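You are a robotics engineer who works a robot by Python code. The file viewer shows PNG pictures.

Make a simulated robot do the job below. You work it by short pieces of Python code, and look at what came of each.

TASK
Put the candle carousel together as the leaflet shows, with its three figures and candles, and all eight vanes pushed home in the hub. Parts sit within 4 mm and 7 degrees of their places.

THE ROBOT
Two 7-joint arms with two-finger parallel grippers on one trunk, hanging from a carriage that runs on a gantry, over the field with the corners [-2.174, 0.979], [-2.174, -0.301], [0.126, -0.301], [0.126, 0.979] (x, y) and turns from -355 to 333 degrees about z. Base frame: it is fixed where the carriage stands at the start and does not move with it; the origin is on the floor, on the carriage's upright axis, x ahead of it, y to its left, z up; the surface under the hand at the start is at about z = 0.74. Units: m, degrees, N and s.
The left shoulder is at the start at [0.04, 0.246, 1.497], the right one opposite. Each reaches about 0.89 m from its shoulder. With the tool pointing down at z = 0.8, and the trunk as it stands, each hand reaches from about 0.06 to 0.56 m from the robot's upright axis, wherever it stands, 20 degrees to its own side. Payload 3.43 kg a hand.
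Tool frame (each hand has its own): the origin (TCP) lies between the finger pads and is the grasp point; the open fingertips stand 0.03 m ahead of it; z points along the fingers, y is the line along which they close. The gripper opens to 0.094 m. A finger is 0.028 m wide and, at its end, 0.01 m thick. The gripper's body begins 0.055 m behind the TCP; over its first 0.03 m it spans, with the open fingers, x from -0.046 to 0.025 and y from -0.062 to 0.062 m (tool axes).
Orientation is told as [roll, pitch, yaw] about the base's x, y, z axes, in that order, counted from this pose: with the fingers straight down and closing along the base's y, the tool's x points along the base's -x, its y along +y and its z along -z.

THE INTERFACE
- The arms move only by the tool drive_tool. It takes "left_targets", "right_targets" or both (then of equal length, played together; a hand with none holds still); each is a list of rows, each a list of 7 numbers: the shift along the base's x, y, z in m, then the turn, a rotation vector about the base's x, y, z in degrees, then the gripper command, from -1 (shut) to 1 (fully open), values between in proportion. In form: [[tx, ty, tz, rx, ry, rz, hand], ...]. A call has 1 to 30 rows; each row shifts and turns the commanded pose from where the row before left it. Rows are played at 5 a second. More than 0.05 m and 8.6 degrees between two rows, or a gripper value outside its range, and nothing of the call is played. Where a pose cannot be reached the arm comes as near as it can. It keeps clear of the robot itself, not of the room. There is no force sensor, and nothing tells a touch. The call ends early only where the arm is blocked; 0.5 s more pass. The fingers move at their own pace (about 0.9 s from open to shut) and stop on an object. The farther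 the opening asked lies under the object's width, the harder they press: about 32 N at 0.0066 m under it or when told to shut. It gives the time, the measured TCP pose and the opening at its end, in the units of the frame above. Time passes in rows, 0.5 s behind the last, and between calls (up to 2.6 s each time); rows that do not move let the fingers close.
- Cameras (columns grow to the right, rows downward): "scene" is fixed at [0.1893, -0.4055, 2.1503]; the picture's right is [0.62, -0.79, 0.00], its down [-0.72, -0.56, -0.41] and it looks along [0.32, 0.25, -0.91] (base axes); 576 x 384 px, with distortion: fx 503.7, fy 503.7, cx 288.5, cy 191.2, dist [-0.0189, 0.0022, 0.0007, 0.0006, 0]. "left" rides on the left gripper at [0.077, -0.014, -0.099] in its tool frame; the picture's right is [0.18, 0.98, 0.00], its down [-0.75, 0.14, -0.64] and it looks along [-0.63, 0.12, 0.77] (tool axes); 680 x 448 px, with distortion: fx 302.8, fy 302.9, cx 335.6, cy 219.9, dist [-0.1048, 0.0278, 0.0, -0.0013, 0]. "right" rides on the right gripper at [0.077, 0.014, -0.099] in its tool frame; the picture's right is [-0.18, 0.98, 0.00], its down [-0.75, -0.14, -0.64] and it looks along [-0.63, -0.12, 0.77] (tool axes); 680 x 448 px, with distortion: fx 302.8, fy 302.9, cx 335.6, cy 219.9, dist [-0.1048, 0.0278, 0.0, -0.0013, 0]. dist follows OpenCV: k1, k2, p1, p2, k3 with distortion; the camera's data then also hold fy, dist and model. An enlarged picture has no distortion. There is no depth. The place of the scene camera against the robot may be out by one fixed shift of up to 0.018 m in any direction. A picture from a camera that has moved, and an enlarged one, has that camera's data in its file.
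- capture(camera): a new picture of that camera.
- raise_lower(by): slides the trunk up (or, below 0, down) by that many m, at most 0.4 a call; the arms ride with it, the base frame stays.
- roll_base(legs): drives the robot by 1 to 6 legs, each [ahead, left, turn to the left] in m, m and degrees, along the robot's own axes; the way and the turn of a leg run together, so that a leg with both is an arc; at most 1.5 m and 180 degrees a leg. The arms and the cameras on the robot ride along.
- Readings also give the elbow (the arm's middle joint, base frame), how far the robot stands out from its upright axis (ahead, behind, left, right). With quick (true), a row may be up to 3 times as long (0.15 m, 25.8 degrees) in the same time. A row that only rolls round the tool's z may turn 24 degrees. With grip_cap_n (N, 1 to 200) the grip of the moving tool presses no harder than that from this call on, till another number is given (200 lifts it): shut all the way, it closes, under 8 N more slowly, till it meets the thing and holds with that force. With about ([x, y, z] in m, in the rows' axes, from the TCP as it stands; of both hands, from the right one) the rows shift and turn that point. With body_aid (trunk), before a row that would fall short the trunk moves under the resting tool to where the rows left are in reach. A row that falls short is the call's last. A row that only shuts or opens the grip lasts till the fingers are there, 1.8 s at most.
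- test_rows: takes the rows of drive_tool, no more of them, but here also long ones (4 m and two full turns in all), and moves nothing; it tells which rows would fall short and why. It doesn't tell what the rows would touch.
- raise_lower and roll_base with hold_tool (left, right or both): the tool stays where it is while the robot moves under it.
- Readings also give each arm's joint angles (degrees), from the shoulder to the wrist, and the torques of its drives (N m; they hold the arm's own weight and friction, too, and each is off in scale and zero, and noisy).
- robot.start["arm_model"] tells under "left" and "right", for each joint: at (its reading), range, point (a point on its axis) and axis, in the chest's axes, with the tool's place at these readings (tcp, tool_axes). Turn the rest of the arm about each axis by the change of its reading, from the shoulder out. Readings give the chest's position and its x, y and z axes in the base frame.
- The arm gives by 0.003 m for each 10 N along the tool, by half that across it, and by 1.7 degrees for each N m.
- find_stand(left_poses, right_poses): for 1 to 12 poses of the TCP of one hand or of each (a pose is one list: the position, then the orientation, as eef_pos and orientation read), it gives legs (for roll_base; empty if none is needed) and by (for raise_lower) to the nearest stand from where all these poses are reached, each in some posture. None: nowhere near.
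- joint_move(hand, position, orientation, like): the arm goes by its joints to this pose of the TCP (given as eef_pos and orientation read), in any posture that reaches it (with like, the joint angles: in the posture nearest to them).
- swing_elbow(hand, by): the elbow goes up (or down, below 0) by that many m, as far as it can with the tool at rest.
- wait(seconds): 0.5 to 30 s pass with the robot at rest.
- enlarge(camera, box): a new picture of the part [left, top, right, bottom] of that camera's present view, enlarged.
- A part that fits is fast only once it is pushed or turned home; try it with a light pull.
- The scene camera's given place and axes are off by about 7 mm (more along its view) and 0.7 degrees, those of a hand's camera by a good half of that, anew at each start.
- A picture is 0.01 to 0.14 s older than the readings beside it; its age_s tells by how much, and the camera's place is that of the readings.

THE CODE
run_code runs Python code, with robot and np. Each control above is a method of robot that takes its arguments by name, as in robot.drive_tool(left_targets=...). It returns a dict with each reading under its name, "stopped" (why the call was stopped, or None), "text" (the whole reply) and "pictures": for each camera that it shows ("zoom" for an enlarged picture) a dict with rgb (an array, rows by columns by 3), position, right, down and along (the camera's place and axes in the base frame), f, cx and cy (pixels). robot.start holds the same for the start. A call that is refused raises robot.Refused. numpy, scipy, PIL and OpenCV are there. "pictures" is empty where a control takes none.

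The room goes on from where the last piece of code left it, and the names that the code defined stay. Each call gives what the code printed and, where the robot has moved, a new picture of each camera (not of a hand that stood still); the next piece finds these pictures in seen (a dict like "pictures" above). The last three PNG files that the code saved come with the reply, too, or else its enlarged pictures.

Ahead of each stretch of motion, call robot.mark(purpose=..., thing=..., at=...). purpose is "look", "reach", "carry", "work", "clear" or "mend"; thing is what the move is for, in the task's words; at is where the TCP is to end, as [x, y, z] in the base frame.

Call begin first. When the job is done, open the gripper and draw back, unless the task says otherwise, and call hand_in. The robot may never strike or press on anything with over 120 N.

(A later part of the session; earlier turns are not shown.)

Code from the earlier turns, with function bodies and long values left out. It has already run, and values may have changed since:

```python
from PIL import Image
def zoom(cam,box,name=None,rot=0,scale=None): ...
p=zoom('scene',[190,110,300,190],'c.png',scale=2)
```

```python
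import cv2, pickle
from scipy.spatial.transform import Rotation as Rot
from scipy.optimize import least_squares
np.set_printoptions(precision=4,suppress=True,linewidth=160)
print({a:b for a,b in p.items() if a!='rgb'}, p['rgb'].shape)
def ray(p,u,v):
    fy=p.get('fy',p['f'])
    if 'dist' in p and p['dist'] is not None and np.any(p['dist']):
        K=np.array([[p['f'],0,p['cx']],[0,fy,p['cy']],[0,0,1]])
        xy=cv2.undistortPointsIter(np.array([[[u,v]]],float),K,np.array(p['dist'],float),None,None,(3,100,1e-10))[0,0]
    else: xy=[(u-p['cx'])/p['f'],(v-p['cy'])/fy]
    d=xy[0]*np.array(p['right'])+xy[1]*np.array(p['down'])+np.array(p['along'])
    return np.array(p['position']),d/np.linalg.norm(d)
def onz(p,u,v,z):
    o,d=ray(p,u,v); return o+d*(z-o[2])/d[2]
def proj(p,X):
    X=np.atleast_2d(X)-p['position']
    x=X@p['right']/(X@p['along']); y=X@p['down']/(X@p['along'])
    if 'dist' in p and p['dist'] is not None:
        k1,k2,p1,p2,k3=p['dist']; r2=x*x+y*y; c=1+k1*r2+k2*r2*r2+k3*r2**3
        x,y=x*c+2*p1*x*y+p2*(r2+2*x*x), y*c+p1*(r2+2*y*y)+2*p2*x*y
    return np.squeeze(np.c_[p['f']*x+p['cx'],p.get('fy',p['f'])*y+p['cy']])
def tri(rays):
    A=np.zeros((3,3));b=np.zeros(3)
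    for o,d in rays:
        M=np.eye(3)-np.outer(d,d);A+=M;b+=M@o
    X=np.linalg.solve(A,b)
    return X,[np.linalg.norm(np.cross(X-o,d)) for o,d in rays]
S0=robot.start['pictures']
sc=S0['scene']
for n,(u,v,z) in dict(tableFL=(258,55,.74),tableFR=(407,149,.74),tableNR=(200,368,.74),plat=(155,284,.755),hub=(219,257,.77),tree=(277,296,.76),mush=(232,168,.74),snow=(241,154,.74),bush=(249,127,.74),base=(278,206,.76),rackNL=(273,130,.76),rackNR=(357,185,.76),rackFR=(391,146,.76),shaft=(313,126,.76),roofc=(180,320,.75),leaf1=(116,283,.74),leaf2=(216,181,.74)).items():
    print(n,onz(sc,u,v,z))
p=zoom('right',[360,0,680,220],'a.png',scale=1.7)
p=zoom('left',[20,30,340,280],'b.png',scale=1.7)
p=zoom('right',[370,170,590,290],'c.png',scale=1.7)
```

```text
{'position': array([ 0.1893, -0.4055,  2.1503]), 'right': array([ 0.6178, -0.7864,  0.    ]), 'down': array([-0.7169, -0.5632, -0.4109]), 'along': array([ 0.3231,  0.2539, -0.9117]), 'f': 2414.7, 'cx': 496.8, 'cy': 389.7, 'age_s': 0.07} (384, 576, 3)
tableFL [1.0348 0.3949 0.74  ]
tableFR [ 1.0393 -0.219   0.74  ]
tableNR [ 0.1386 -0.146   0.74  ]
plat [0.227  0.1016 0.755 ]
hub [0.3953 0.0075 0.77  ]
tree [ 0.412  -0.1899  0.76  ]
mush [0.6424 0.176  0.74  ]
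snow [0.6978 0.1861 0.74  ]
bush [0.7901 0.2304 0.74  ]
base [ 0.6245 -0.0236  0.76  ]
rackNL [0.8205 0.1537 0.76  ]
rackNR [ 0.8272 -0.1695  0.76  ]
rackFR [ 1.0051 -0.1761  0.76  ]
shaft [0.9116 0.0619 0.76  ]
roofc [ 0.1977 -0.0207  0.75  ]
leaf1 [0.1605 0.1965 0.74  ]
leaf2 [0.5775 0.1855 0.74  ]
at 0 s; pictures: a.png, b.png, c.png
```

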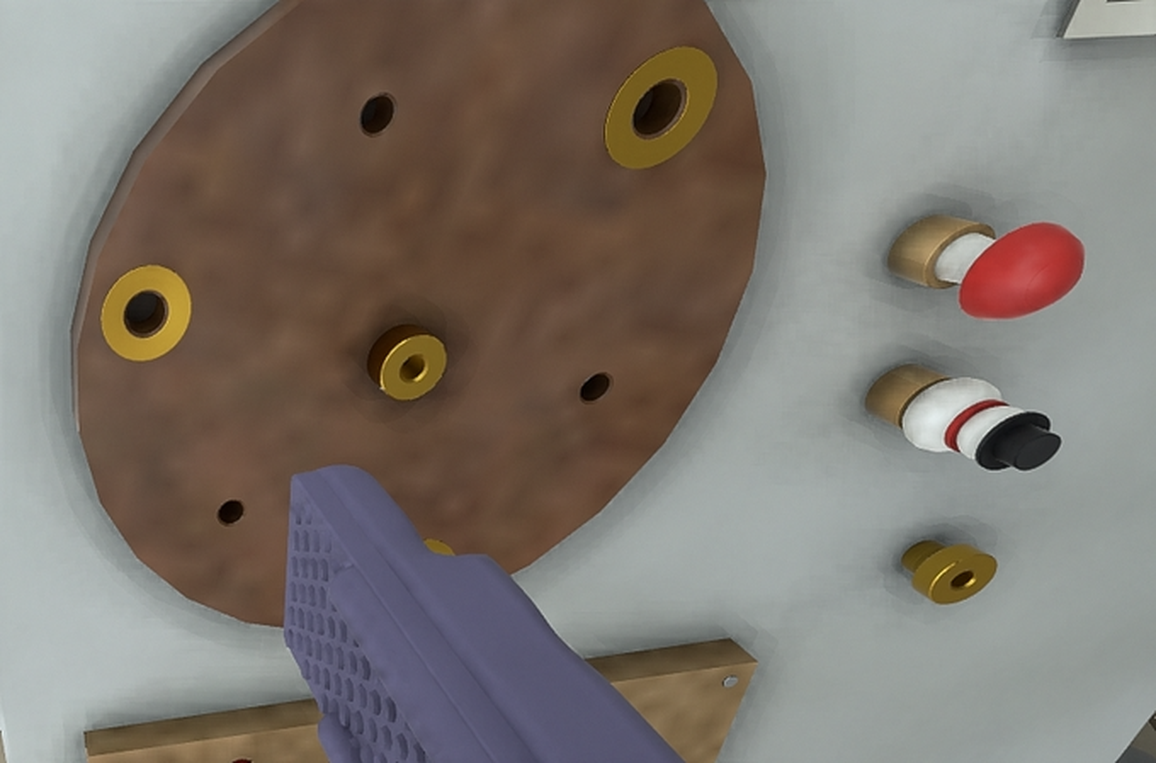

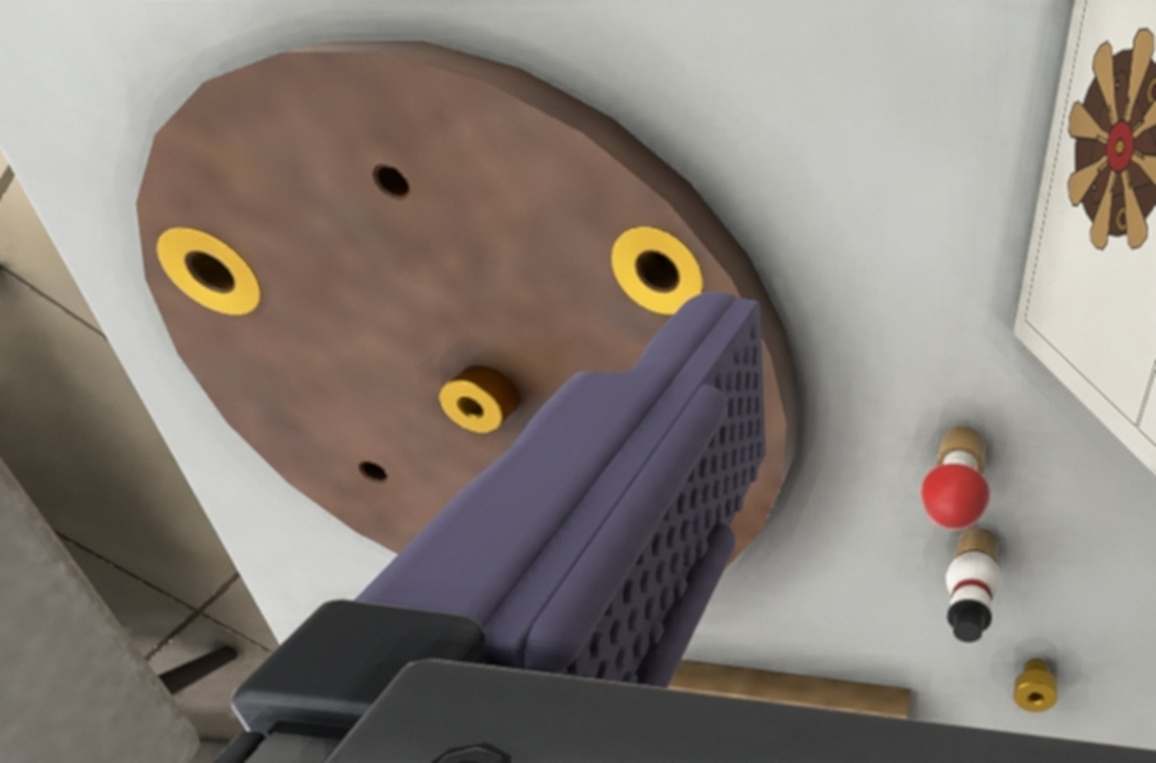

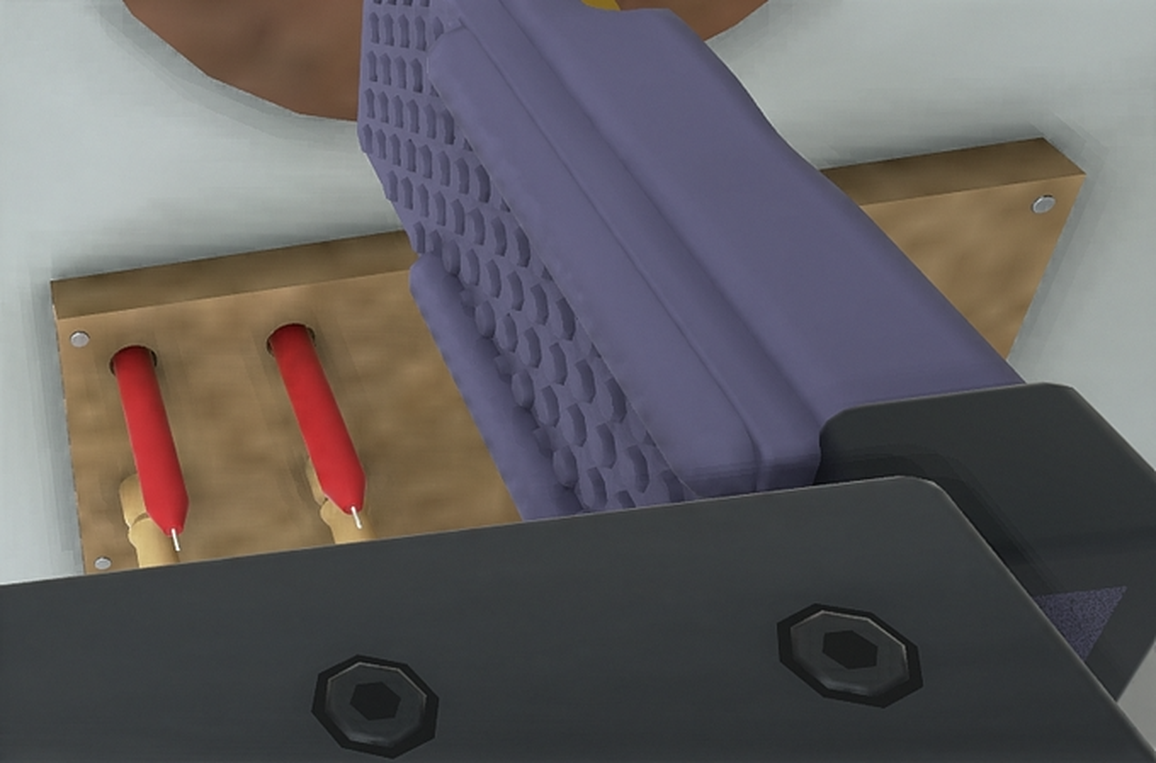

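```python
from scipy.ndimage import map_coordinates, gaussian_filter
from PIL import ImageDraw
CAL={'left':np.zeros(6),'right':np.zeros(6),'scene':np.zeros(6)}
def camR(p):
    M=np.c_[p['right'],p['down'],p['along']]; U,_,Vt=np.linalg.svd(M); return U@Vt
def cor(p,cal=None):
    c=CAL[p['cam']] if cal is None else cal
    R=camR(p); q=dict(p); q['position']=np.array(p['position'])+R@c[:3]
    R2=R@Rot.from_rotvec(c[3:6]).as_matrix(); q['right'],q['down'],q['along']=R2.T
    return q
def cap(cam):
    p=robot.capture(camera=cam)['pictures'][cam]; p['cam']=cam; return p
FULL={}
def zat(cam,X,fac=6,full=None):
    "enlarged picture centred on the world point X"
    f=full if full is not None else cap(cam)
    H,W=f['rgb'].shape[:2]; u,v=proj(cor(f),X); w,h=W/fac/2,H/fac/2
    u=np.clip(u,w,W-w); v=np.clip(v,h,H-h)
    p=robot.enlarge(camera=cam,box=[int(round(u-w)),int(round(v-h)),int(round(u+w)),int(round(v+h))])['pictures']['zoom']; p['cam']=cam
    return p
def samp(p,P,sig=0.8):
    key='_g%.1f'%sig
    if key not in p: p[key]=gaussian_filter(p['rgb'].astype(np.float32),(sig,sig,0))
    uv=proj(cor(p),P.reshape(-1,3)).reshape(-1,2)
    out=np.stack([map_coordinates(p[key][...,k],[uv[:,1],uv[:,0]],order=1,cval=np.nan) for k in range(3)],-1)
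    return out.reshape(P.shape[:-1]+(3,))
def ortho(p,C,half,n=500,grid=None):
    s=np.linspace(-half,half,n); A,B=np.meshgrid(s,s)
    P=np.stack([C[0]+A,C[1]-B,np.full_like(A,C[2])],-1)
    im=Image.fromarray(np.nan_to_num(samp(p,P,0.1)).astype(np.uint8))
    if grid:
        d=ImageDraw.Draw(im)
        for x in np.arange(np.ceil((C[0]-half)/grid)*grid,C[0]+half,grid):
            u=(x-C[0]+half)/(2*half)*(n-1); d.line([u,0,u,8],fill=(0,255,255)); d.text((u+2,8),'%.3f'%x,fill=(0,255,255))
            for y in np.arange(np.ceil((C[1]-half)/grid)*grid,C[1]+half,grid):
                v=(C[1]+half-y)/(2*half)*(n-1); d.line([u-2,v,u+2,v],fill=(0,255,255)); d.line([u,v-2,u,v+2],fill=(0,255,255))
        for y in np.arange(np.ceil((C[1]-half)/grid)*grid,C[1]+half,grid):
            v=(C[1]+half-y)/(2*half)*(n-1); d.text((2,v),'%.3f'%y,fill=(0,255,255))
    return im
def montage(ims,name,cols=3):
    w=max(i.width for i in ims);h=max(i.height for i in ims);cols=min(cols,len(ims));rows=-(-len(ims)//cols)
    M=Image.new('RGB',(w*cols,h*rows))
    for k,i in enumerate(ims): M.paste(i,((k%cols)*w,(k//cols)*h))
    M.save(name)
def fitcirc(p,C,r,win=(0.002,0.001,0.0006),arc=None,fixr=False,n=90,sign=0):
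    C=np.array(C,float)
    th=np.linspace(0,2*np.pi,n,endpoint=False) if arc is None else np.radians(np.linspace(arc[0],arc[1],n))
    for w in win:
        s=np.linspace(-w,w,61); e=np.c_[np.cos(th),np.sin(th),0*th]
        P=C+e[:,None,:]*(r+s)[None,:,None]
        I=samp(p,P); G=np.gradient(I,axis=1)
        g=np.linalg.norm(G,axis=2) if sign==0 else np.clip(sign*G.sum(2),0,None)
        g=gaussian_filter(np.nan_to_num(g),(0,1.5)); k=g.argmax(1); gm=g.max(1)
        ok=(k>1)&(k<59)&~np.isnan(I).any((1,2))&(gm>0.3*np.median(gm))
        kk=np.clip(k,1,59); i=np.arange(len(k)); a,b,c=g[i,kk-1],g[i,kk],g[i,kk+1]
        off=np.where(a-2*b+c<0,0.5*(a-c)/(a-2*b+c-1e-12),0)
        E=(C+e*(r+s[kk]+off*(s[1]-s[0]))[:,None])[ok]
        if len(E)<10: return None
        f=lambda x:np.linalg.norm(E[:,:2]-x[:2],axis=1)-(r if fixr else x[2])
        o=least_squares(f,[C[0],C[1],r],loss='cauchy',f_scale=w/6,x_scale=1e-3)
        C[:2]=o.x[:2]; r=r if fixr else o.x[2]
    res=f(o.x)
    return dict(C=C,r=r,E=E,mad=np.median(abs(res)),n=int((abs(res)<3e-4).sum()),uv=proj(cor(p),C),p=p)
def showfit(f,half=None,n=330):
    half=half or f['r']*1.7; im=ortho(f['p'],f['C'],half,n); d=ImageDraw.Draw(im); k=(n-1)/(2*half); c=(n-1)/2
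    d.ellipse([c-f['r']*k,c-f['r']*k,c+f['r']*k,c+f['r']*k],outline=(0,255,0))
    for e in f['E']: d.point((c+(e[0]-f['C'][0])*k,c-(e[1]-f['C'][1])*k),fill=(255,0,255))
    return im
for k in S0: S0[k]['cam']=k
pts={'candL':dict(left=(197,111),right=(545,27),scene=(250,207)),'candR':dict(left=(54,116),right=(398,80)),'cen':dict(left=(133,158),right=(480,98)),'postN':dict(left=(112,85),right=(466,24),scene=(269,226)),'postR':dict(left=(103,182),right=(426,141)),'postL':dict(right=(532,106),scene=(270,183)),'bush':dict(left=(329,260),right=(632,167),scene=(248.5,124))}
X0={}
for n,o in pts.items():
    X,e=tri([ray(S0[c],*uv) for c,uv in o.items()]); X0[n]=X; print(n,X,np.array(e))
ims=[]
Z0={}
for c in ['left','right','scene']:
    Z0[c]=zat(c,X0['cen'],2.2 if c!='scene' else 4)
    ims.append(ortho(Z0[c],[0.625,-0.025,0.765],0.16,600,0.05))
montage(ims,'a.png')
```

```text
candL [0.565  0.0512 0.7625] [0.0051 0.0099 0.0125]
candR [ 0.5919 -0.1146  0.7719] [0.0035 0.0035]
cen [ 0.6243 -0.0194  0.7875] [0.0033 0.0033]
postN [ 0.5491 -0.0386  0.7667] [0.006  0.0063 0.0095]
postR [ 0.6798 -0.0819  0.7714] [0.0027 0.0027]
postL [0.6368 0.0226 0.8299] [0.0079 0.0079]
bush [0.7845 0.2424 0.7613] [0.0062 0.0088 0.0133]
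at 0 s; pictures: a.png
```

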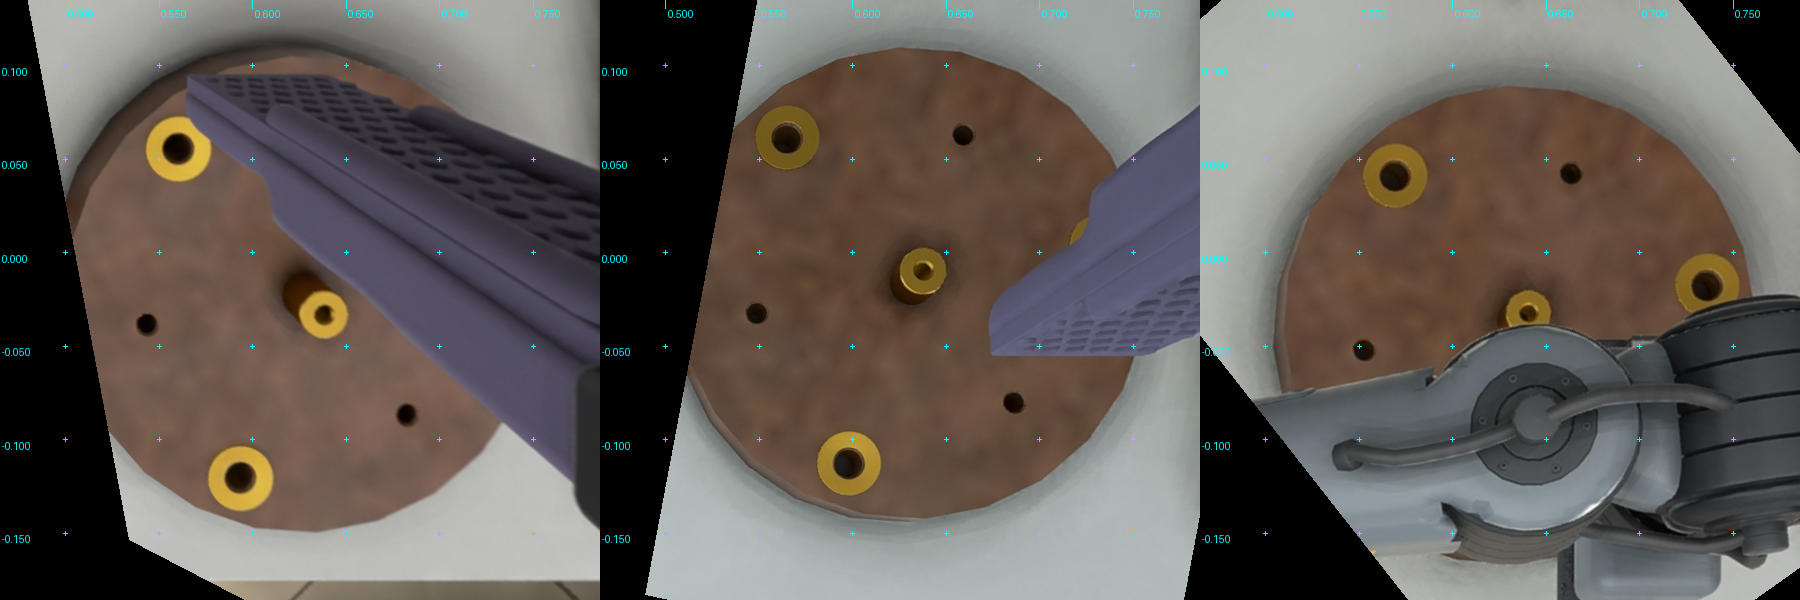

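```python
OBS=[]   # (name, picture-meta, uv, weight)
def meta(p): return {k:v for k,v in p.items() if k!='rgb' and not k.startswith('_g')}
def addobs(name,p,uv,view,w=1.0):
    global OBS
    OBS=[o for o in OBS if not(o['name']==name and o['view']==view and o['p']['cam']==p['cam'])]
    OBS.append(dict(name=name,p=meta(p),uv=np.array(uv,float),view=view,w=w))
init={'left':{'cL':(.560,.0555,.017),'cR':(.593,-.121,.017),'pN':(.543,-.0385,.005),'pR':(.682,-.087,.005),'cen':(.6375,-.033,.0127)},
'right':{'cL':(.565,.0615,.017),'cR':(.598,-.1125,.017),'pN':(.5485,-.0325,.005),'pR':(.686,-.0805,.005),'pL':(.659,.063,.005),'cen':(.6375,-.0095,.0125)},
'scene':{'cL':(.569,.041,.017),'cF':(.736,-.018,.017),'pN':(.5525,-.052,.005),'pL':(.663,.0425,.005),'cen':(.640,-.032,.012)}}
ims=[];F0={}
for c in init:
    for n,(x,y,r) in init[c].items():
        p=zat(c,[x,y,.765],5)
        arc=(-10,190) if (c=='scene' and n in('cF','cen')) else None
        f=fitcirc(p,[x,y,.765],r,arc=arc); F0[c,n]=f
        print(c,n,f['C'],round(f['r'],5),round(f['mad']*1e3,3),f['n']); ims.append(showfit(f,n=260))
        addobs(n,p,f['uv'],0,1.0 if n[0]=='c' else 0.5)
montage(ims,'a.png',6)
```

```text
left cL [0.5602 0.0557 0.765 ] 0.0172 0.034 77
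left cR [ 0.5935 -0.1202  0.765 ] 0.01723 0.045 90
left pN [ 0.5434 -0.0384  0.765 ] 0.00604 0.081 64
left pR [ 0.6819 -0.0856  0.765 ] 0.00518 0.09 87
left cen [ 0.6382 -0.0329  0.765 ] 0.0123 0.053 71
right cL [0.565  0.0619 0.765 ] 0.01702 0.05 90
right cR [ 0.598  -0.1121  0.765 ] 0.01695 0.035 90
right pN [ 0.5487 -0.0319  0.765 ] 0.00528 0.026 80
right pR [ 0.686  -0.0797  0.765 ] 0.00532 0.054 78
right pL [0.6589 0.0632 0.765 ] 0.00529 0.031 90
right cen [ 0.6375 -0.0093  0.765 ] 0.01243 0.069 83
scene cL [0.5691 0.0413 0.765 ] 0.01699 0.095 85
scene cF [ 0.7358 -0.0173  0.765 ] 0.01691 0.109 88
scene pN [ 0.5523 -0.052   0.765 ] 0.00547 0.107 79
scene pL [0.6627 0.0424 0.765 ] 0.00543 0.14 76
scene cen [ 0.6401 -0.0321  0.765 ] 0.01193 0.08 82
at 0 s; pictures: a.png
```

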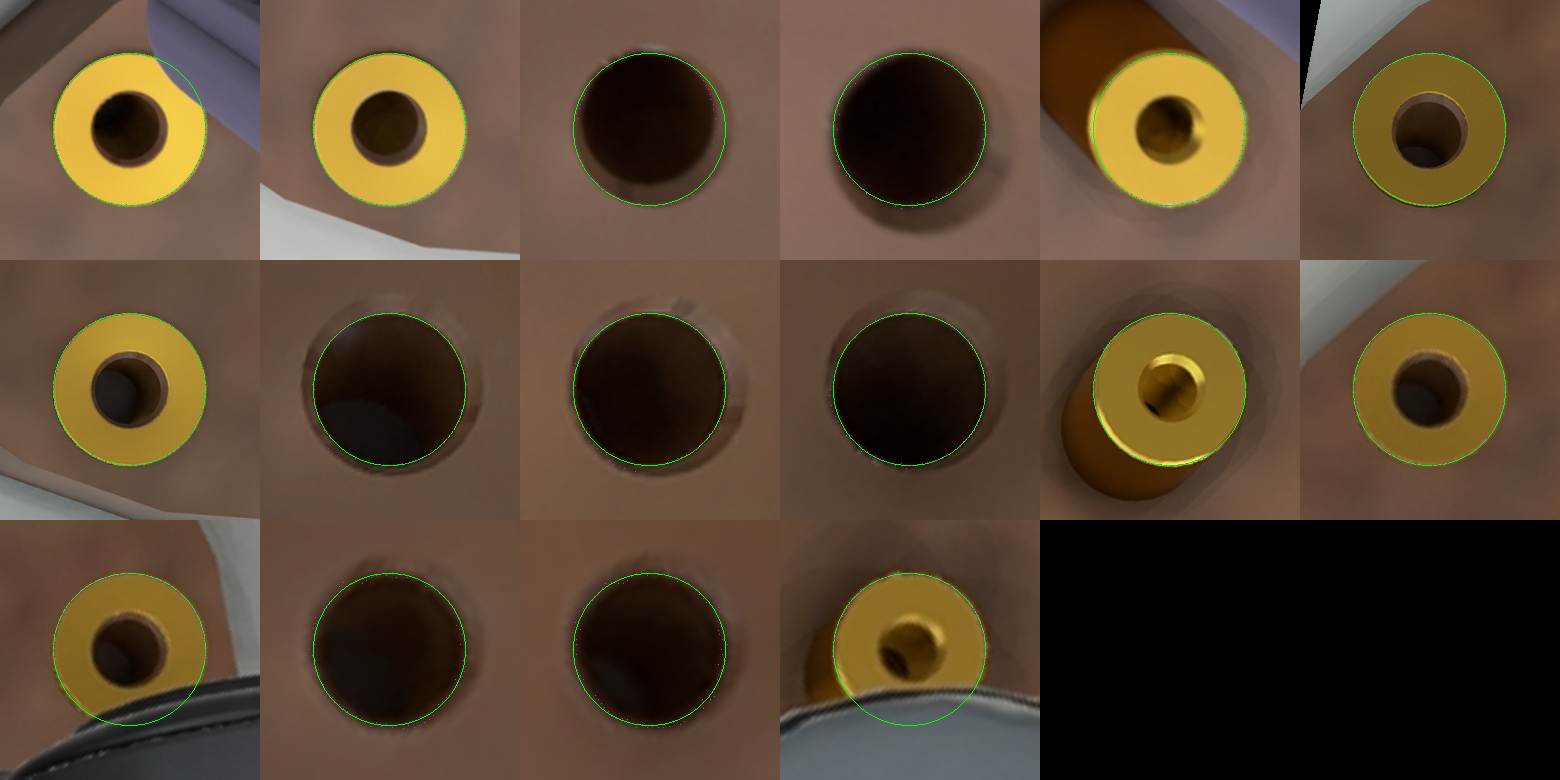

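```python
def zb(cam,box):
    p=robot.enlarge(camera=cam,box=box)['pictures']['zoom']; p['cam']=cam; return p
def pim(p,scale=1,grid=None):
    im=Image.fromarray(p['rgb'])
    if scale!=1: im=im.resize((int(im.width*scale),int(im.height*scale)),Image.BICUBIC)
    if grid:
        d=ImageDraw.Draw(im)
        for u in range(0,p['rgb'].shape[1],grid):
            d.text(((u+.5)*scale+2,0),str(u),fill=(0,255,255))
            for v in range(0,p['rgb'].shape[0],grid):
                x,y=(u+.5)*scale-.5,(v+.5)*scale-.5
                d.line([x-2,y,x+2,y],fill=(0,255,255)); d.line([x,y-2,x,y+2],fill=(0,255,255))
        for v in range(0,p['rgb'].shape[0],grid): d.text((0,(v+.5)*scale),str(v),fill=(0,255,255))
    return im
FL0=zb('left',[100,110,300,260]); FR0=zb('left',[390,150,590,300])
montage([pim(FL0,1.3,50),pim(FR0,1.3,50)],'a.png')
ims=[]
for c,C in dict(left=(.781,.238,.765),right=(.781,.238,.765),scene=(.785,.225,.765)).items():
    p=zat(c,C,5); ims.append(ortho(p,C,0.04,500,0.01))
montage(ims,'b.png')
ims=[]
for c,C in dict(left=(.68,.185,.815),right=(.68,.19,.815),scene=(.685,.172,.815)).items():
    p=zat(c,C,4); ims.append(ortho(p,C,0.07,500,0.02))
montage(ims,'c.png')
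```

```text
at 0 s; pictures: a.png, b.png, c.png
```

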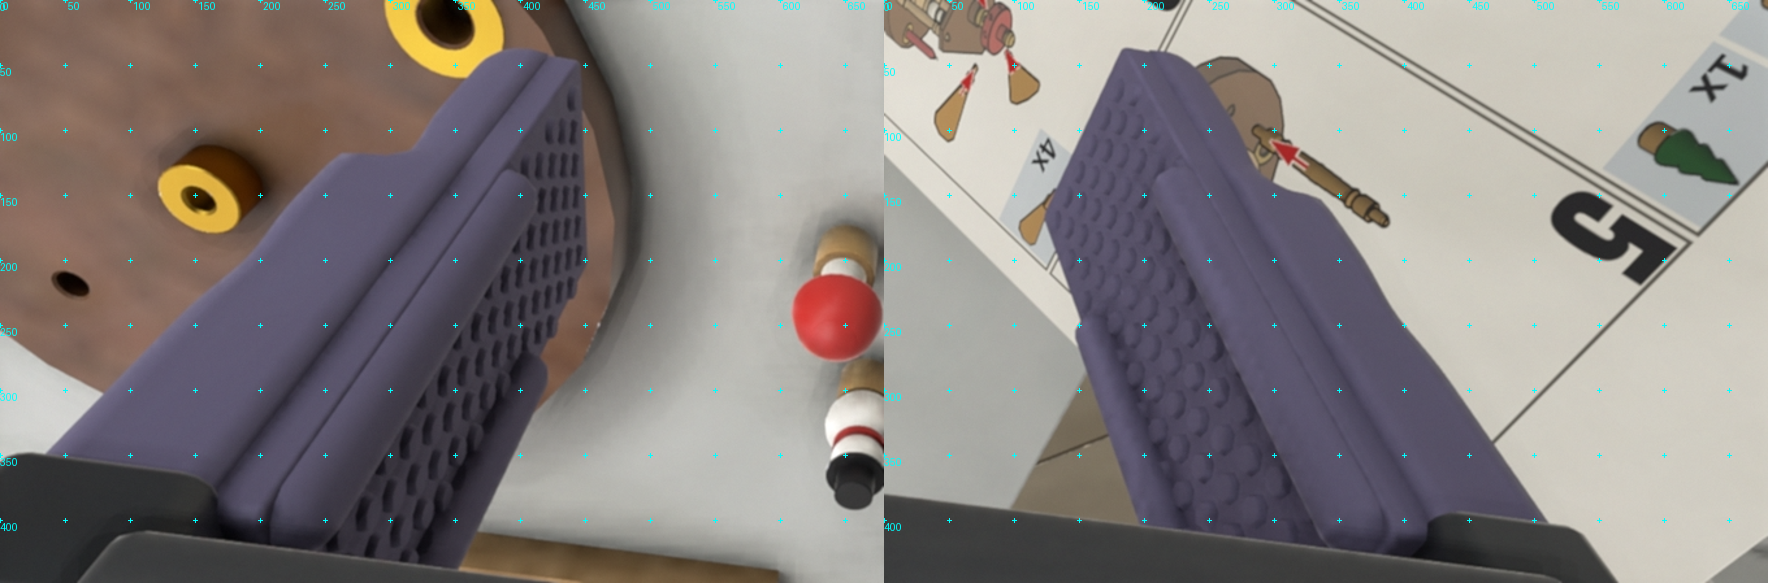

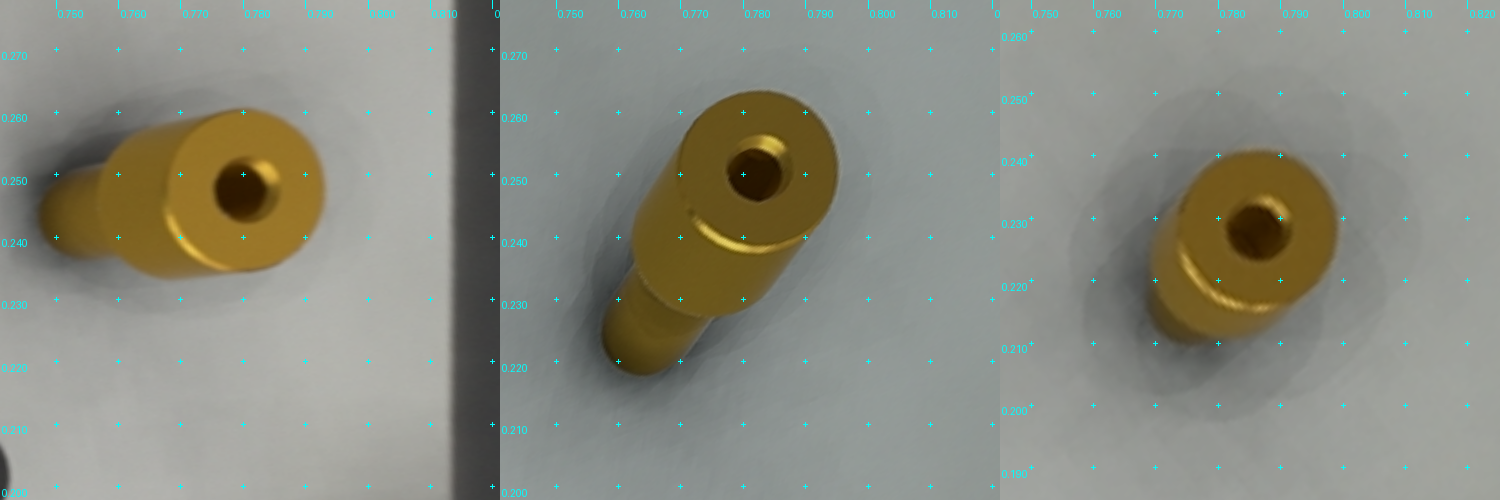

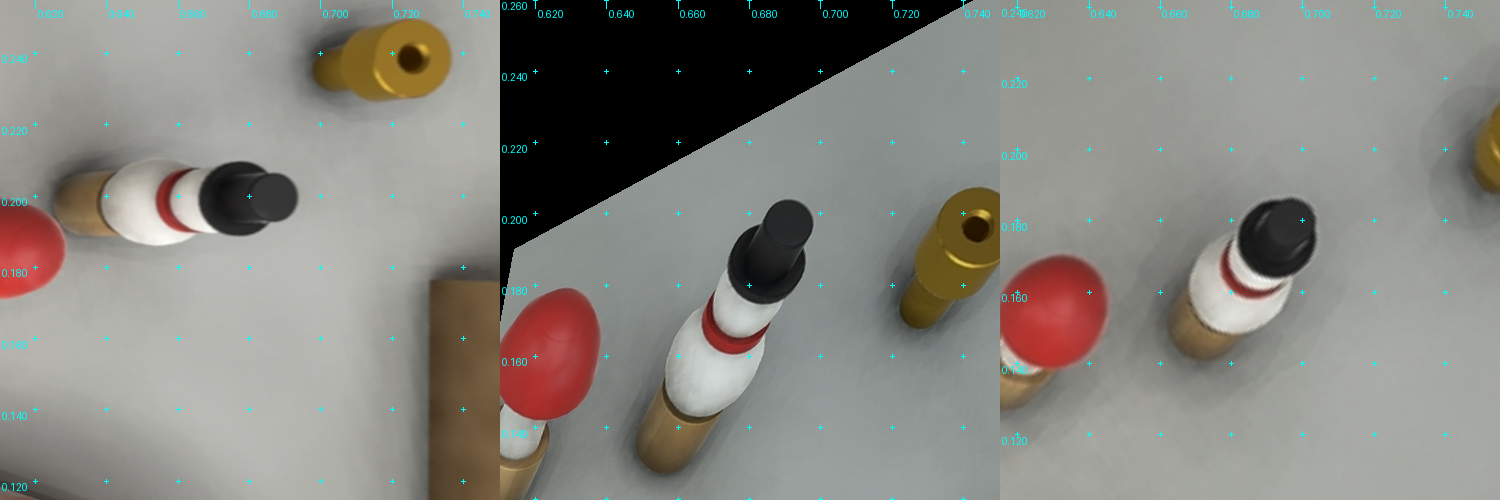

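```python
R0=np.diag([-1.,1,-1])
def rpy2R(o): return Rot.from_euler('xyz',o,degrees=True).as_matrix()@R0
def R2rpy(R): return Rot.from_matrix(R@R0.T).as_euler('xyz',degrees=True)
ST=robot.start
MOUNT={}
for h in ['left','right']:
    Rt=rpy2R(ST[h+'_orientation']); MOUNT[h]=(Rt.T@(S0[h]['position']-np.array(ST[h+'_eef_pos'])),Rt.T@camR(S0[h])); print(h,MOUNT[h])
print(ST['left_eef_pos'],ST['left_orientation'])
ims=[]
for c,n,C,r,arc in [('left','bush',(.7805,.2475,.765),.0127,(-90,100)),('right','bush',(.7823,.2508,.765),.0127,(-30,160)),('scene','bush',(.7865,.2283,.765),.0127,(-40,150)),
   ('left','hat',(.6868,.1995,.815),.0068,(-80,80)),('right','hat',(.691,.197,.815),.0068,(-30,150)),('scene','hat',(.6965,.179,.815),.0068,(-30,140))]:
    p=zat(c,C,6); f=fitcirc(p,C,r,arc=arc,win=(.0012,.0006,.0004)); print(c,n,f['C'],f['r'],f['n']); ims.append(showfit(f,n=260)); addobs(n,p,f['uv'],0,.5 if n=='bush' else .3)
montage(ims,'a.png',6)
for c,uv in dict(left=(322.5,131),scene=(216,181)).items(): print(c,ray(S0[c],*uv))
pL=zb('left',[560,270,680,350]); pS=zb('scene',[150,110,246,174]); pS2=zb('scene',[40,220,136,284])
montage([pim(pL,1,50),pim(pS,1,50),pim(pS2,1,50)],'b.png')
```

```text
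left (array([ 0.0768, -0.0132, -0.0988]), array([[ 0.1849, -0.7541, -0.6302],
       [ 0.9828,  0.1412,  0.1194],
       [-0.0011, -0.6414,  0.7672]]))
right (array([ 0.0786,  0.0134, -0.0991]), array([[-0.1854, -0.7534, -0.6309],
       [ 0.9827, -0.1446, -0.1161],
       [-0.0038, -0.6415,  0.7671]]))
[0.4897, 0.2021, 1.0028] [0.0, 0.0, 0.0]
left bush [0.7798 0.2475 0.765 ] 0.013122896498891983 89
right bush [0.7823 0.2508 0.765 ] 0.01289022136163786 88
scene bush [0.7863 0.2281 0.765 ] 0.012805359723455357 86
left hat [0.6867 0.1998 0.815 ] 0.0069544653888309405 90
right hat [0.6909 0.1974 0.815 ] 0.006886980814653813 90
scene hat [0.6961 0.179  0.815 ] 0.0074541433094838 69
left (array([0.4129, 0.1889, 1.1016]), array([ 0.3976,  0.0334, -0.917 ]))
scene (array([ 0.1893, -0.4055,  2.1503]), array([ 0.2461,  0.3746, -0.8939]))
at 0 s; pictures: a.png
```

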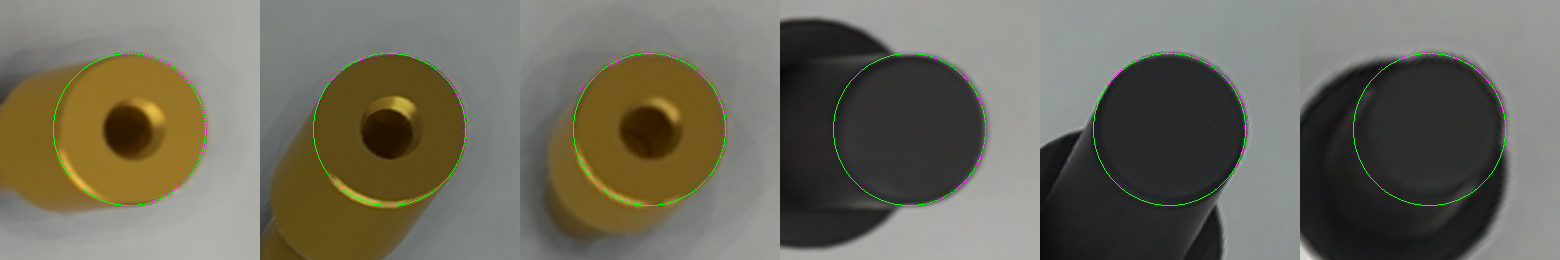

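```python
montage([pim(pS,1,50),pim(pS2,1,50)],'b.png')
def nomount(h):
    s=1 if h=='left' else -1
    a=np.array([-0.6303,0.1194*s,0.7672]); a/=np.linalg.norm(a); r=np.array([0.1857*s,0.9826,0]); r-=a*(a@r); r/=np.linalg.norm(r)
    return np.array([0.077,-0.014*s,-0.099]),np.c_[r,np.cross(a,r),a]
MOUNT={h:nomount(h) for h in ['left','right']}
def toolpic(p):
    q=meta(p); t,R=MOUNT[p['cam']]; q['position']=t; q['right'],q['down'],q['along']=R.T; return q
FING=[(toolpic(FL0),(444.6,46),'n',-1,.0942),(toolpic(FL0),(451,202),'f',-1,.0942),(toolpic(FR0),(185,37),'n',1,.0942),(toolpic(FR0),(124,163),'f',1,.0942)]
LM={}; BASEP=np.array([.625,-.02,np.radians(-166.5),.765,.103,.085,.0185,.0005])
BASEN={'pN':(0,5),'pR':(120,5),'pL':(240,5),'cR':(60,4),'cF':(180,4),'cL':(300,4)}
def basept(b,n):
    if n=='cen': return np.array([b[0],b[1],b[3]+b[6]])
    a,i=BASEN[n]; a=b[2]+np.radians(a)
    return np.array([b[0]+b[i]*np.cos(a),b[1]+b[i]*np.sin(a),b[3]+(b[7] if i==4 else -0.0005)])
FG=np.array([.012,-.012,.03,0.])
VIEWC={}
def rres(p,cal,uv,X,dv=None):
    q=cor(p,cal)
    if dv is not None:
        q['position']=q['position']+dv[:3]; Rr=Rot.from_rotvec(dv[3:]).as_matrix()
        for k in('right','down','along'): q[k]=Rr@q[k]
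    return (proj(q,X)-uv)/q['f']*((X-q['position'])@q['along'])
def BA(sp=0.0003,sr=0.0007,verbose=True):
    global BASEP,FG,VIEWC
    names=sorted({o['name'] for o in OBS if o['name'] not in BASEN and o['name']!='cen'})
    names=[n for n in names if sum(o['name']==n for o in OBS)>1]
    for n in names:
        if n not in LM: LM[n]=tri([ray(cor(o['p']),*o['uv']) for o in OBS if o['name']==n])[0]
    obs=[o for o in OBS if o['name'] in names or o['name'] in BASEN or o['name']=='cen']
    views=sorted({(o['p']['cam'],o['view']) for o in obs if o['p']['cam']!='scene'})
    cams=['left','right','scene']
    x0=np.concatenate([CAL[c] for c in cams]+[BASEP,FG]+[LM[n] for n in names]+[VIEWC.get(v,np.zeros(6)) for v in views])
    def un(x):
        cal={c:x[6*i:6*i+6] for i,c in enumerate(cams)}; k=30+3*len(names)
        return cal,x[18:26],x[26:30],{n:x[30+3*i:33+3*i] for i,n in enumerate(names)},{v:x[k+6*i:k+6*i+6] for i,v in enumerate(views)}
    def f(x,det=False):
        cal,b,fg,lm,vc=un(x); r=[]
        for o in obs:
            c=o['p']['cam']; X=lm[o['name']] if o['name'] in lm else basept(b,o['name'])
            e=rres(o['p'],cal[c],o['uv'],X,vc.get((c,o['view'])))
            if det and np.linalg.norm(e)>det: print('  res',c,o['view'],o['name'],e*1e3)
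            r.append(e/(0.00012 if c!='scene' else .0002)*o['w'])
        for p,uv,k,s,op in FING:
            X=np.array([fg[0] if k=='n' else fg[1],s*(op/2+fg[3]),fg[2]]); e=rres(p,cal[p['cam']],np.array(uv),X); r.append(e/.0003)
            if det and np.linalg.norm(e)>det: print('  fing',k,s,e*1e3)
        r.append([(fg[0]+fg[1])/.0005,(fg[2]-.03)/.001,fg[3]/.0005,(b[7]-.0005)/.0005])
        for c in cams: r.append(cal[c]/(np.r_[[.003]*3,[.005]*3] if c!='scene' else np.r_[[.012]*3,[.01]*3]))
        for v in views: r.append(vc[v]/np.r_[[sp]*3,[sr]*3])
        return np.concatenate(r)
    o=least_squares(f,x0,x_scale=1e-3,loss='soft_l1',f_scale=2.5)
    cal,BASEP,FG,lm,VIEWC=un(o.x); CAL.update(cal); LM.update(lm)
    if verbose:
        sd=np.sqrt(np.diag(np.linalg.inv(o.jac.T@o.jac))); f(o.x,0.0004); print('cost',o.cost,len(o.fun)-len(o.x))
        for i,c in enumerate(cams): print(c,CAL[c][:3]*1e3,np.degrees(CAL[c][3:]),'sd',(sd[6*i:6*i+3]*1e3).round(2),np.degrees(sd[6*i+3:6*i+6]).round(2))
        print('base',BASEP,np.degrees(BASEP[2]),'sd',sd[18:26]*1e3); print('FG',FG)
        for i,n in enumerate(names): print(n,LM[n],(sd[30+3*i:33+3*i]*1e3).round(2))
        for v in views: print(v,(VIEWC[v][:3]*1e3).round(2),np.degrees(VIEWC[v][3:]).round(3))
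BA()
```

```text
res scene 0 hat [-0.2685 -0.3202]
cost 13.113217715791537 38
left [0.1467 1.7106 9.0045] [-0.2871 -0.2892 -0.1075] sd [0.38 0.76 1.51] [0.15 0.13 0.11]
right [-0.5996  1.803  -0.3249] [ 0.007  -0.1543 -0.044 ] sd [2.24 1.57 1.75] [0.16 0.15 0.13]
scene [ -5.4284 -10.6503   5.4121] [-0.08   -0.4116 -0.0508] sd [6.01 5.83 7.89] [0.22 0.22 0.16]
base [ 0.6318 -0.0185 -2.9546  0.7675  0.1016  0.0837  0.0159  0.0007] -169.28728833293266 sd [1.8263 1.4635 2.5373 2.9069 0.6807 0.5763 0.2583 0.2196]
FG [ 0.0135 -0.0134  0.0298  0.0004]
bush [0.7816 0.2458 0.7678] [2.83 1.06 3.12]
hat [0.6945 0.1995 0.8116] [2.2  0.79 2.76]
('left', 0) [-0.01  0.   -0.01] [-0.006 -0.004 -0.001]
('right', 0) [ 0.01 -0.01  0.01] [-0.003  0.001 -0.001]
at 0 s; pictures: b.png
```

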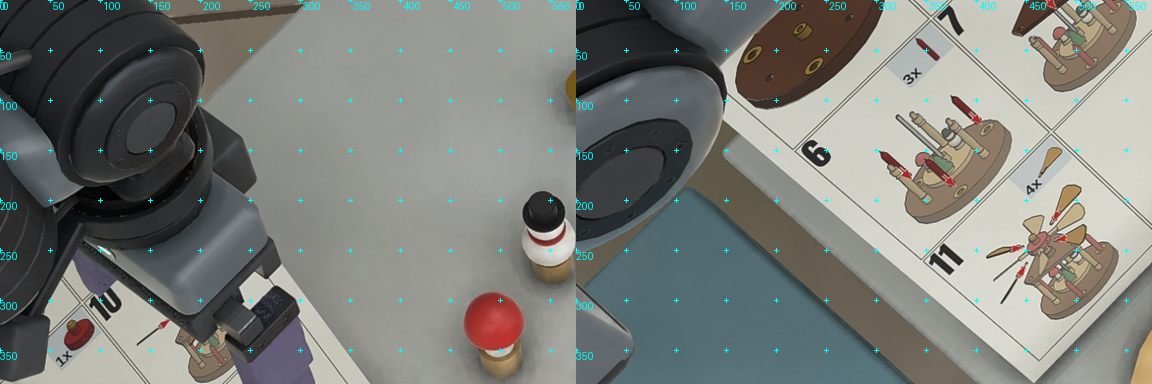

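```python
def onplane(p,uv,P0,n):
    o,d=ray(cor(p),*uv); return o+d*((np.array(P0)-o)@n)/(d@n)
X,e=tri([ray(cor(S0['left']),322.5,131),ray(cor(S0['scene']),216,181)]); print('leaf corner',X,e)
for uv in [(380,187),(425,230),(540,292)]: print(uv,onplane(S0['left'],uv,X,np.array([1,0,0.])))
for uv in [(116,283),(64,243)]: print(uv,onplane(S0['scene'],uv,[0.158,0,0],np.array([1,0,0.])))
pA=zb('scene',[290,70,386,134]); pB=zb('scene',[310,110,406,184]); pC=zb('scene',[326,96,422,160]); pD=zb('scene',[270,100,366,164])
def hz(p,uv,z): return onplane(p,uv,[0,0,z],np.array([0,0,1.]))
def onvert(p,uv,P):
    o,d=ray(cor(p),*uv); t=((P[:2]-o[:2])@d[:2])/(d[:2]@d[:2]); X=o+t*d; return X[2],np.linalg.norm(X[:2]-P[:2])
pr=zb('right',[370,170,590,290])
X,e=tri([ray(cor(pr),1043/1.7,204/1.7),ray(cor(zb('scene',[190,110,300,190])),882/2,184/2)]);print('screw NL',X,e)
X2,e=tri([ray(cor(pr),80/1.7,339/1.7),ray(cor(pB),561/2,765/2)]);print('screw NR',X2,e)
X2,e=tri([ray(cor(pr),102/1.7,563/1.7),ray(cor(pB),793/2,484/2)]);print('screw FR',X2,e)
X2,e=tri([ray(cor(pr),177/1.7,549/1.7),ray(cor(pB),577/2,561/2)]);print('wick3',X2,e)
X2,e=tri([ray(cor(pr),358/1.7,526/1.7),ray(cor(pB),418/2,454/2)]);print('wick2',X2,e)
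zr=X[2]-0.001
P=hz(pA,(278/2,677/2),zr); print('shaft',P,onvert(pA,(316/2,203/2),P))
for a,b in [((294,292),(328,32)),((480,415),(532,166)),((669,544),(741,301))]:
    P=hz(pB,np.array(a)/2,zr); print('post',P,onvert(pB,np.array(b)/2,P))
for a,b in [((244,493),(262,349)),((391,595),(418,454)),((542,698),(577,561))]:
    P=hz(pB,np.array(a)/2,zr); print('candle',P,onvert(pB,np.array(b)/2,P))
for a in [(246,355),(361,430),(481,506),(600,585),(720,665)]: print('vane',hz(pA,np.array(a)/2,zr))
print('vane8',hz(pB,(818/2,368/2),zr))
P=hz(pA,(246/2,355/2),zr)
for uv in [(191,215),(207,172),(257,103),(316,58),(336,70),(243,315)]: print(uv,onplane(pA,np.array(uv)/2,P+[0,-.001,0],np.array([0,1.,0])))
```

```text
leaf corner [0.5727 0.2012 0.7477] [np.float64(0.00045091868812630607), np.float64(0.0004509186881261862)]
(380, 187) [0.5727 0.2614 0.8532]
(425, 230) [0.5727 0.2947 0.9081]
(540, 292) [0.5727 0.3784 0.9624]
(116, 283) [0.158  0.2035 0.7654]
(64, 243) [0.158  0.2083 1.1108]
screw NL [0.8246 0.1625 0.7658] [np.float64(0.00013925831957908681), np.float64(0.00013925831957917163)]
screw NR [ 0.8241 -0.1482  0.7664] [np.float64(1.6945524304995073e-06), np.float64(1.6945524304456243e-06)]
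screw FR [ 0.9426 -0.1492  0.7673] [np.float64(0.00014495497954968053), np.float64(0.0001449549795498205)]
wick3 [ 0.8389 -0.1307  0.853 ] [np.float64(0.00013265846991500908), np.float64(0.00013265846991501596)]
wick2 [ 0.8392 -0.0761  0.8524] [np.float64(1.3937107253720628e-05), np.float64(1.393710725374412e-05)]
shaft [0.9045 0.078  0.7648] (np.float64(0.9766096050628719), np.float64(0.0008022838859969562))
post [0.9048 0.008  0.7648] (np.float64(0.9085895810997484), np.float64(0.0006185358003806173))
post [ 0.9051 -0.0615  0.7648] (np.float64(0.9070470175088701), np.float64(0.00025846193329393435))
post [ 0.9043 -0.1312  0.7648] (np.float64(0.9085774337811268), np.float64(0.00010569408303683919))
candle [ 0.8397 -0.0214  0.7648] (np.float64(0.8517800483435345), np.float64(0.00025135104313971237))
candle [ 0.8392 -0.0761  0.7648] (np.float64(0.8524709926281673), np.float64(6.290559676656885e-05))
candle [ 0.8392 -0.131   0.7648] (np.float64(0.852544068464723), np.float64(0.00023249034494984946))
vane [0.981  0.1471 0.7648]
vane [0.9809 0.1076 0.7648]
vane [0.9815 0.0674 0.7648]
vane [0.981  0.0273 0.7648]
vane [ 0.9805 -0.0127  0.7648]
vane8 [ 0.9815 -0.1325  0.7648]
(191, 215) [0.9509 0.1461 0.8629]
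(207, 172) [0.9571 0.1461 0.8745]
(257, 103) [0.9779 0.1461 0.8816]
(316, 58) [1.0036 0.1461 0.8735]
(336, 70) [1.0134 0.1461 0.8583]
(243, 315) [0.977  0.1461 0.789 ]
at 0 s; pictures: 087_zoom.png, 088_zoom.png, 089_zoom.png
```

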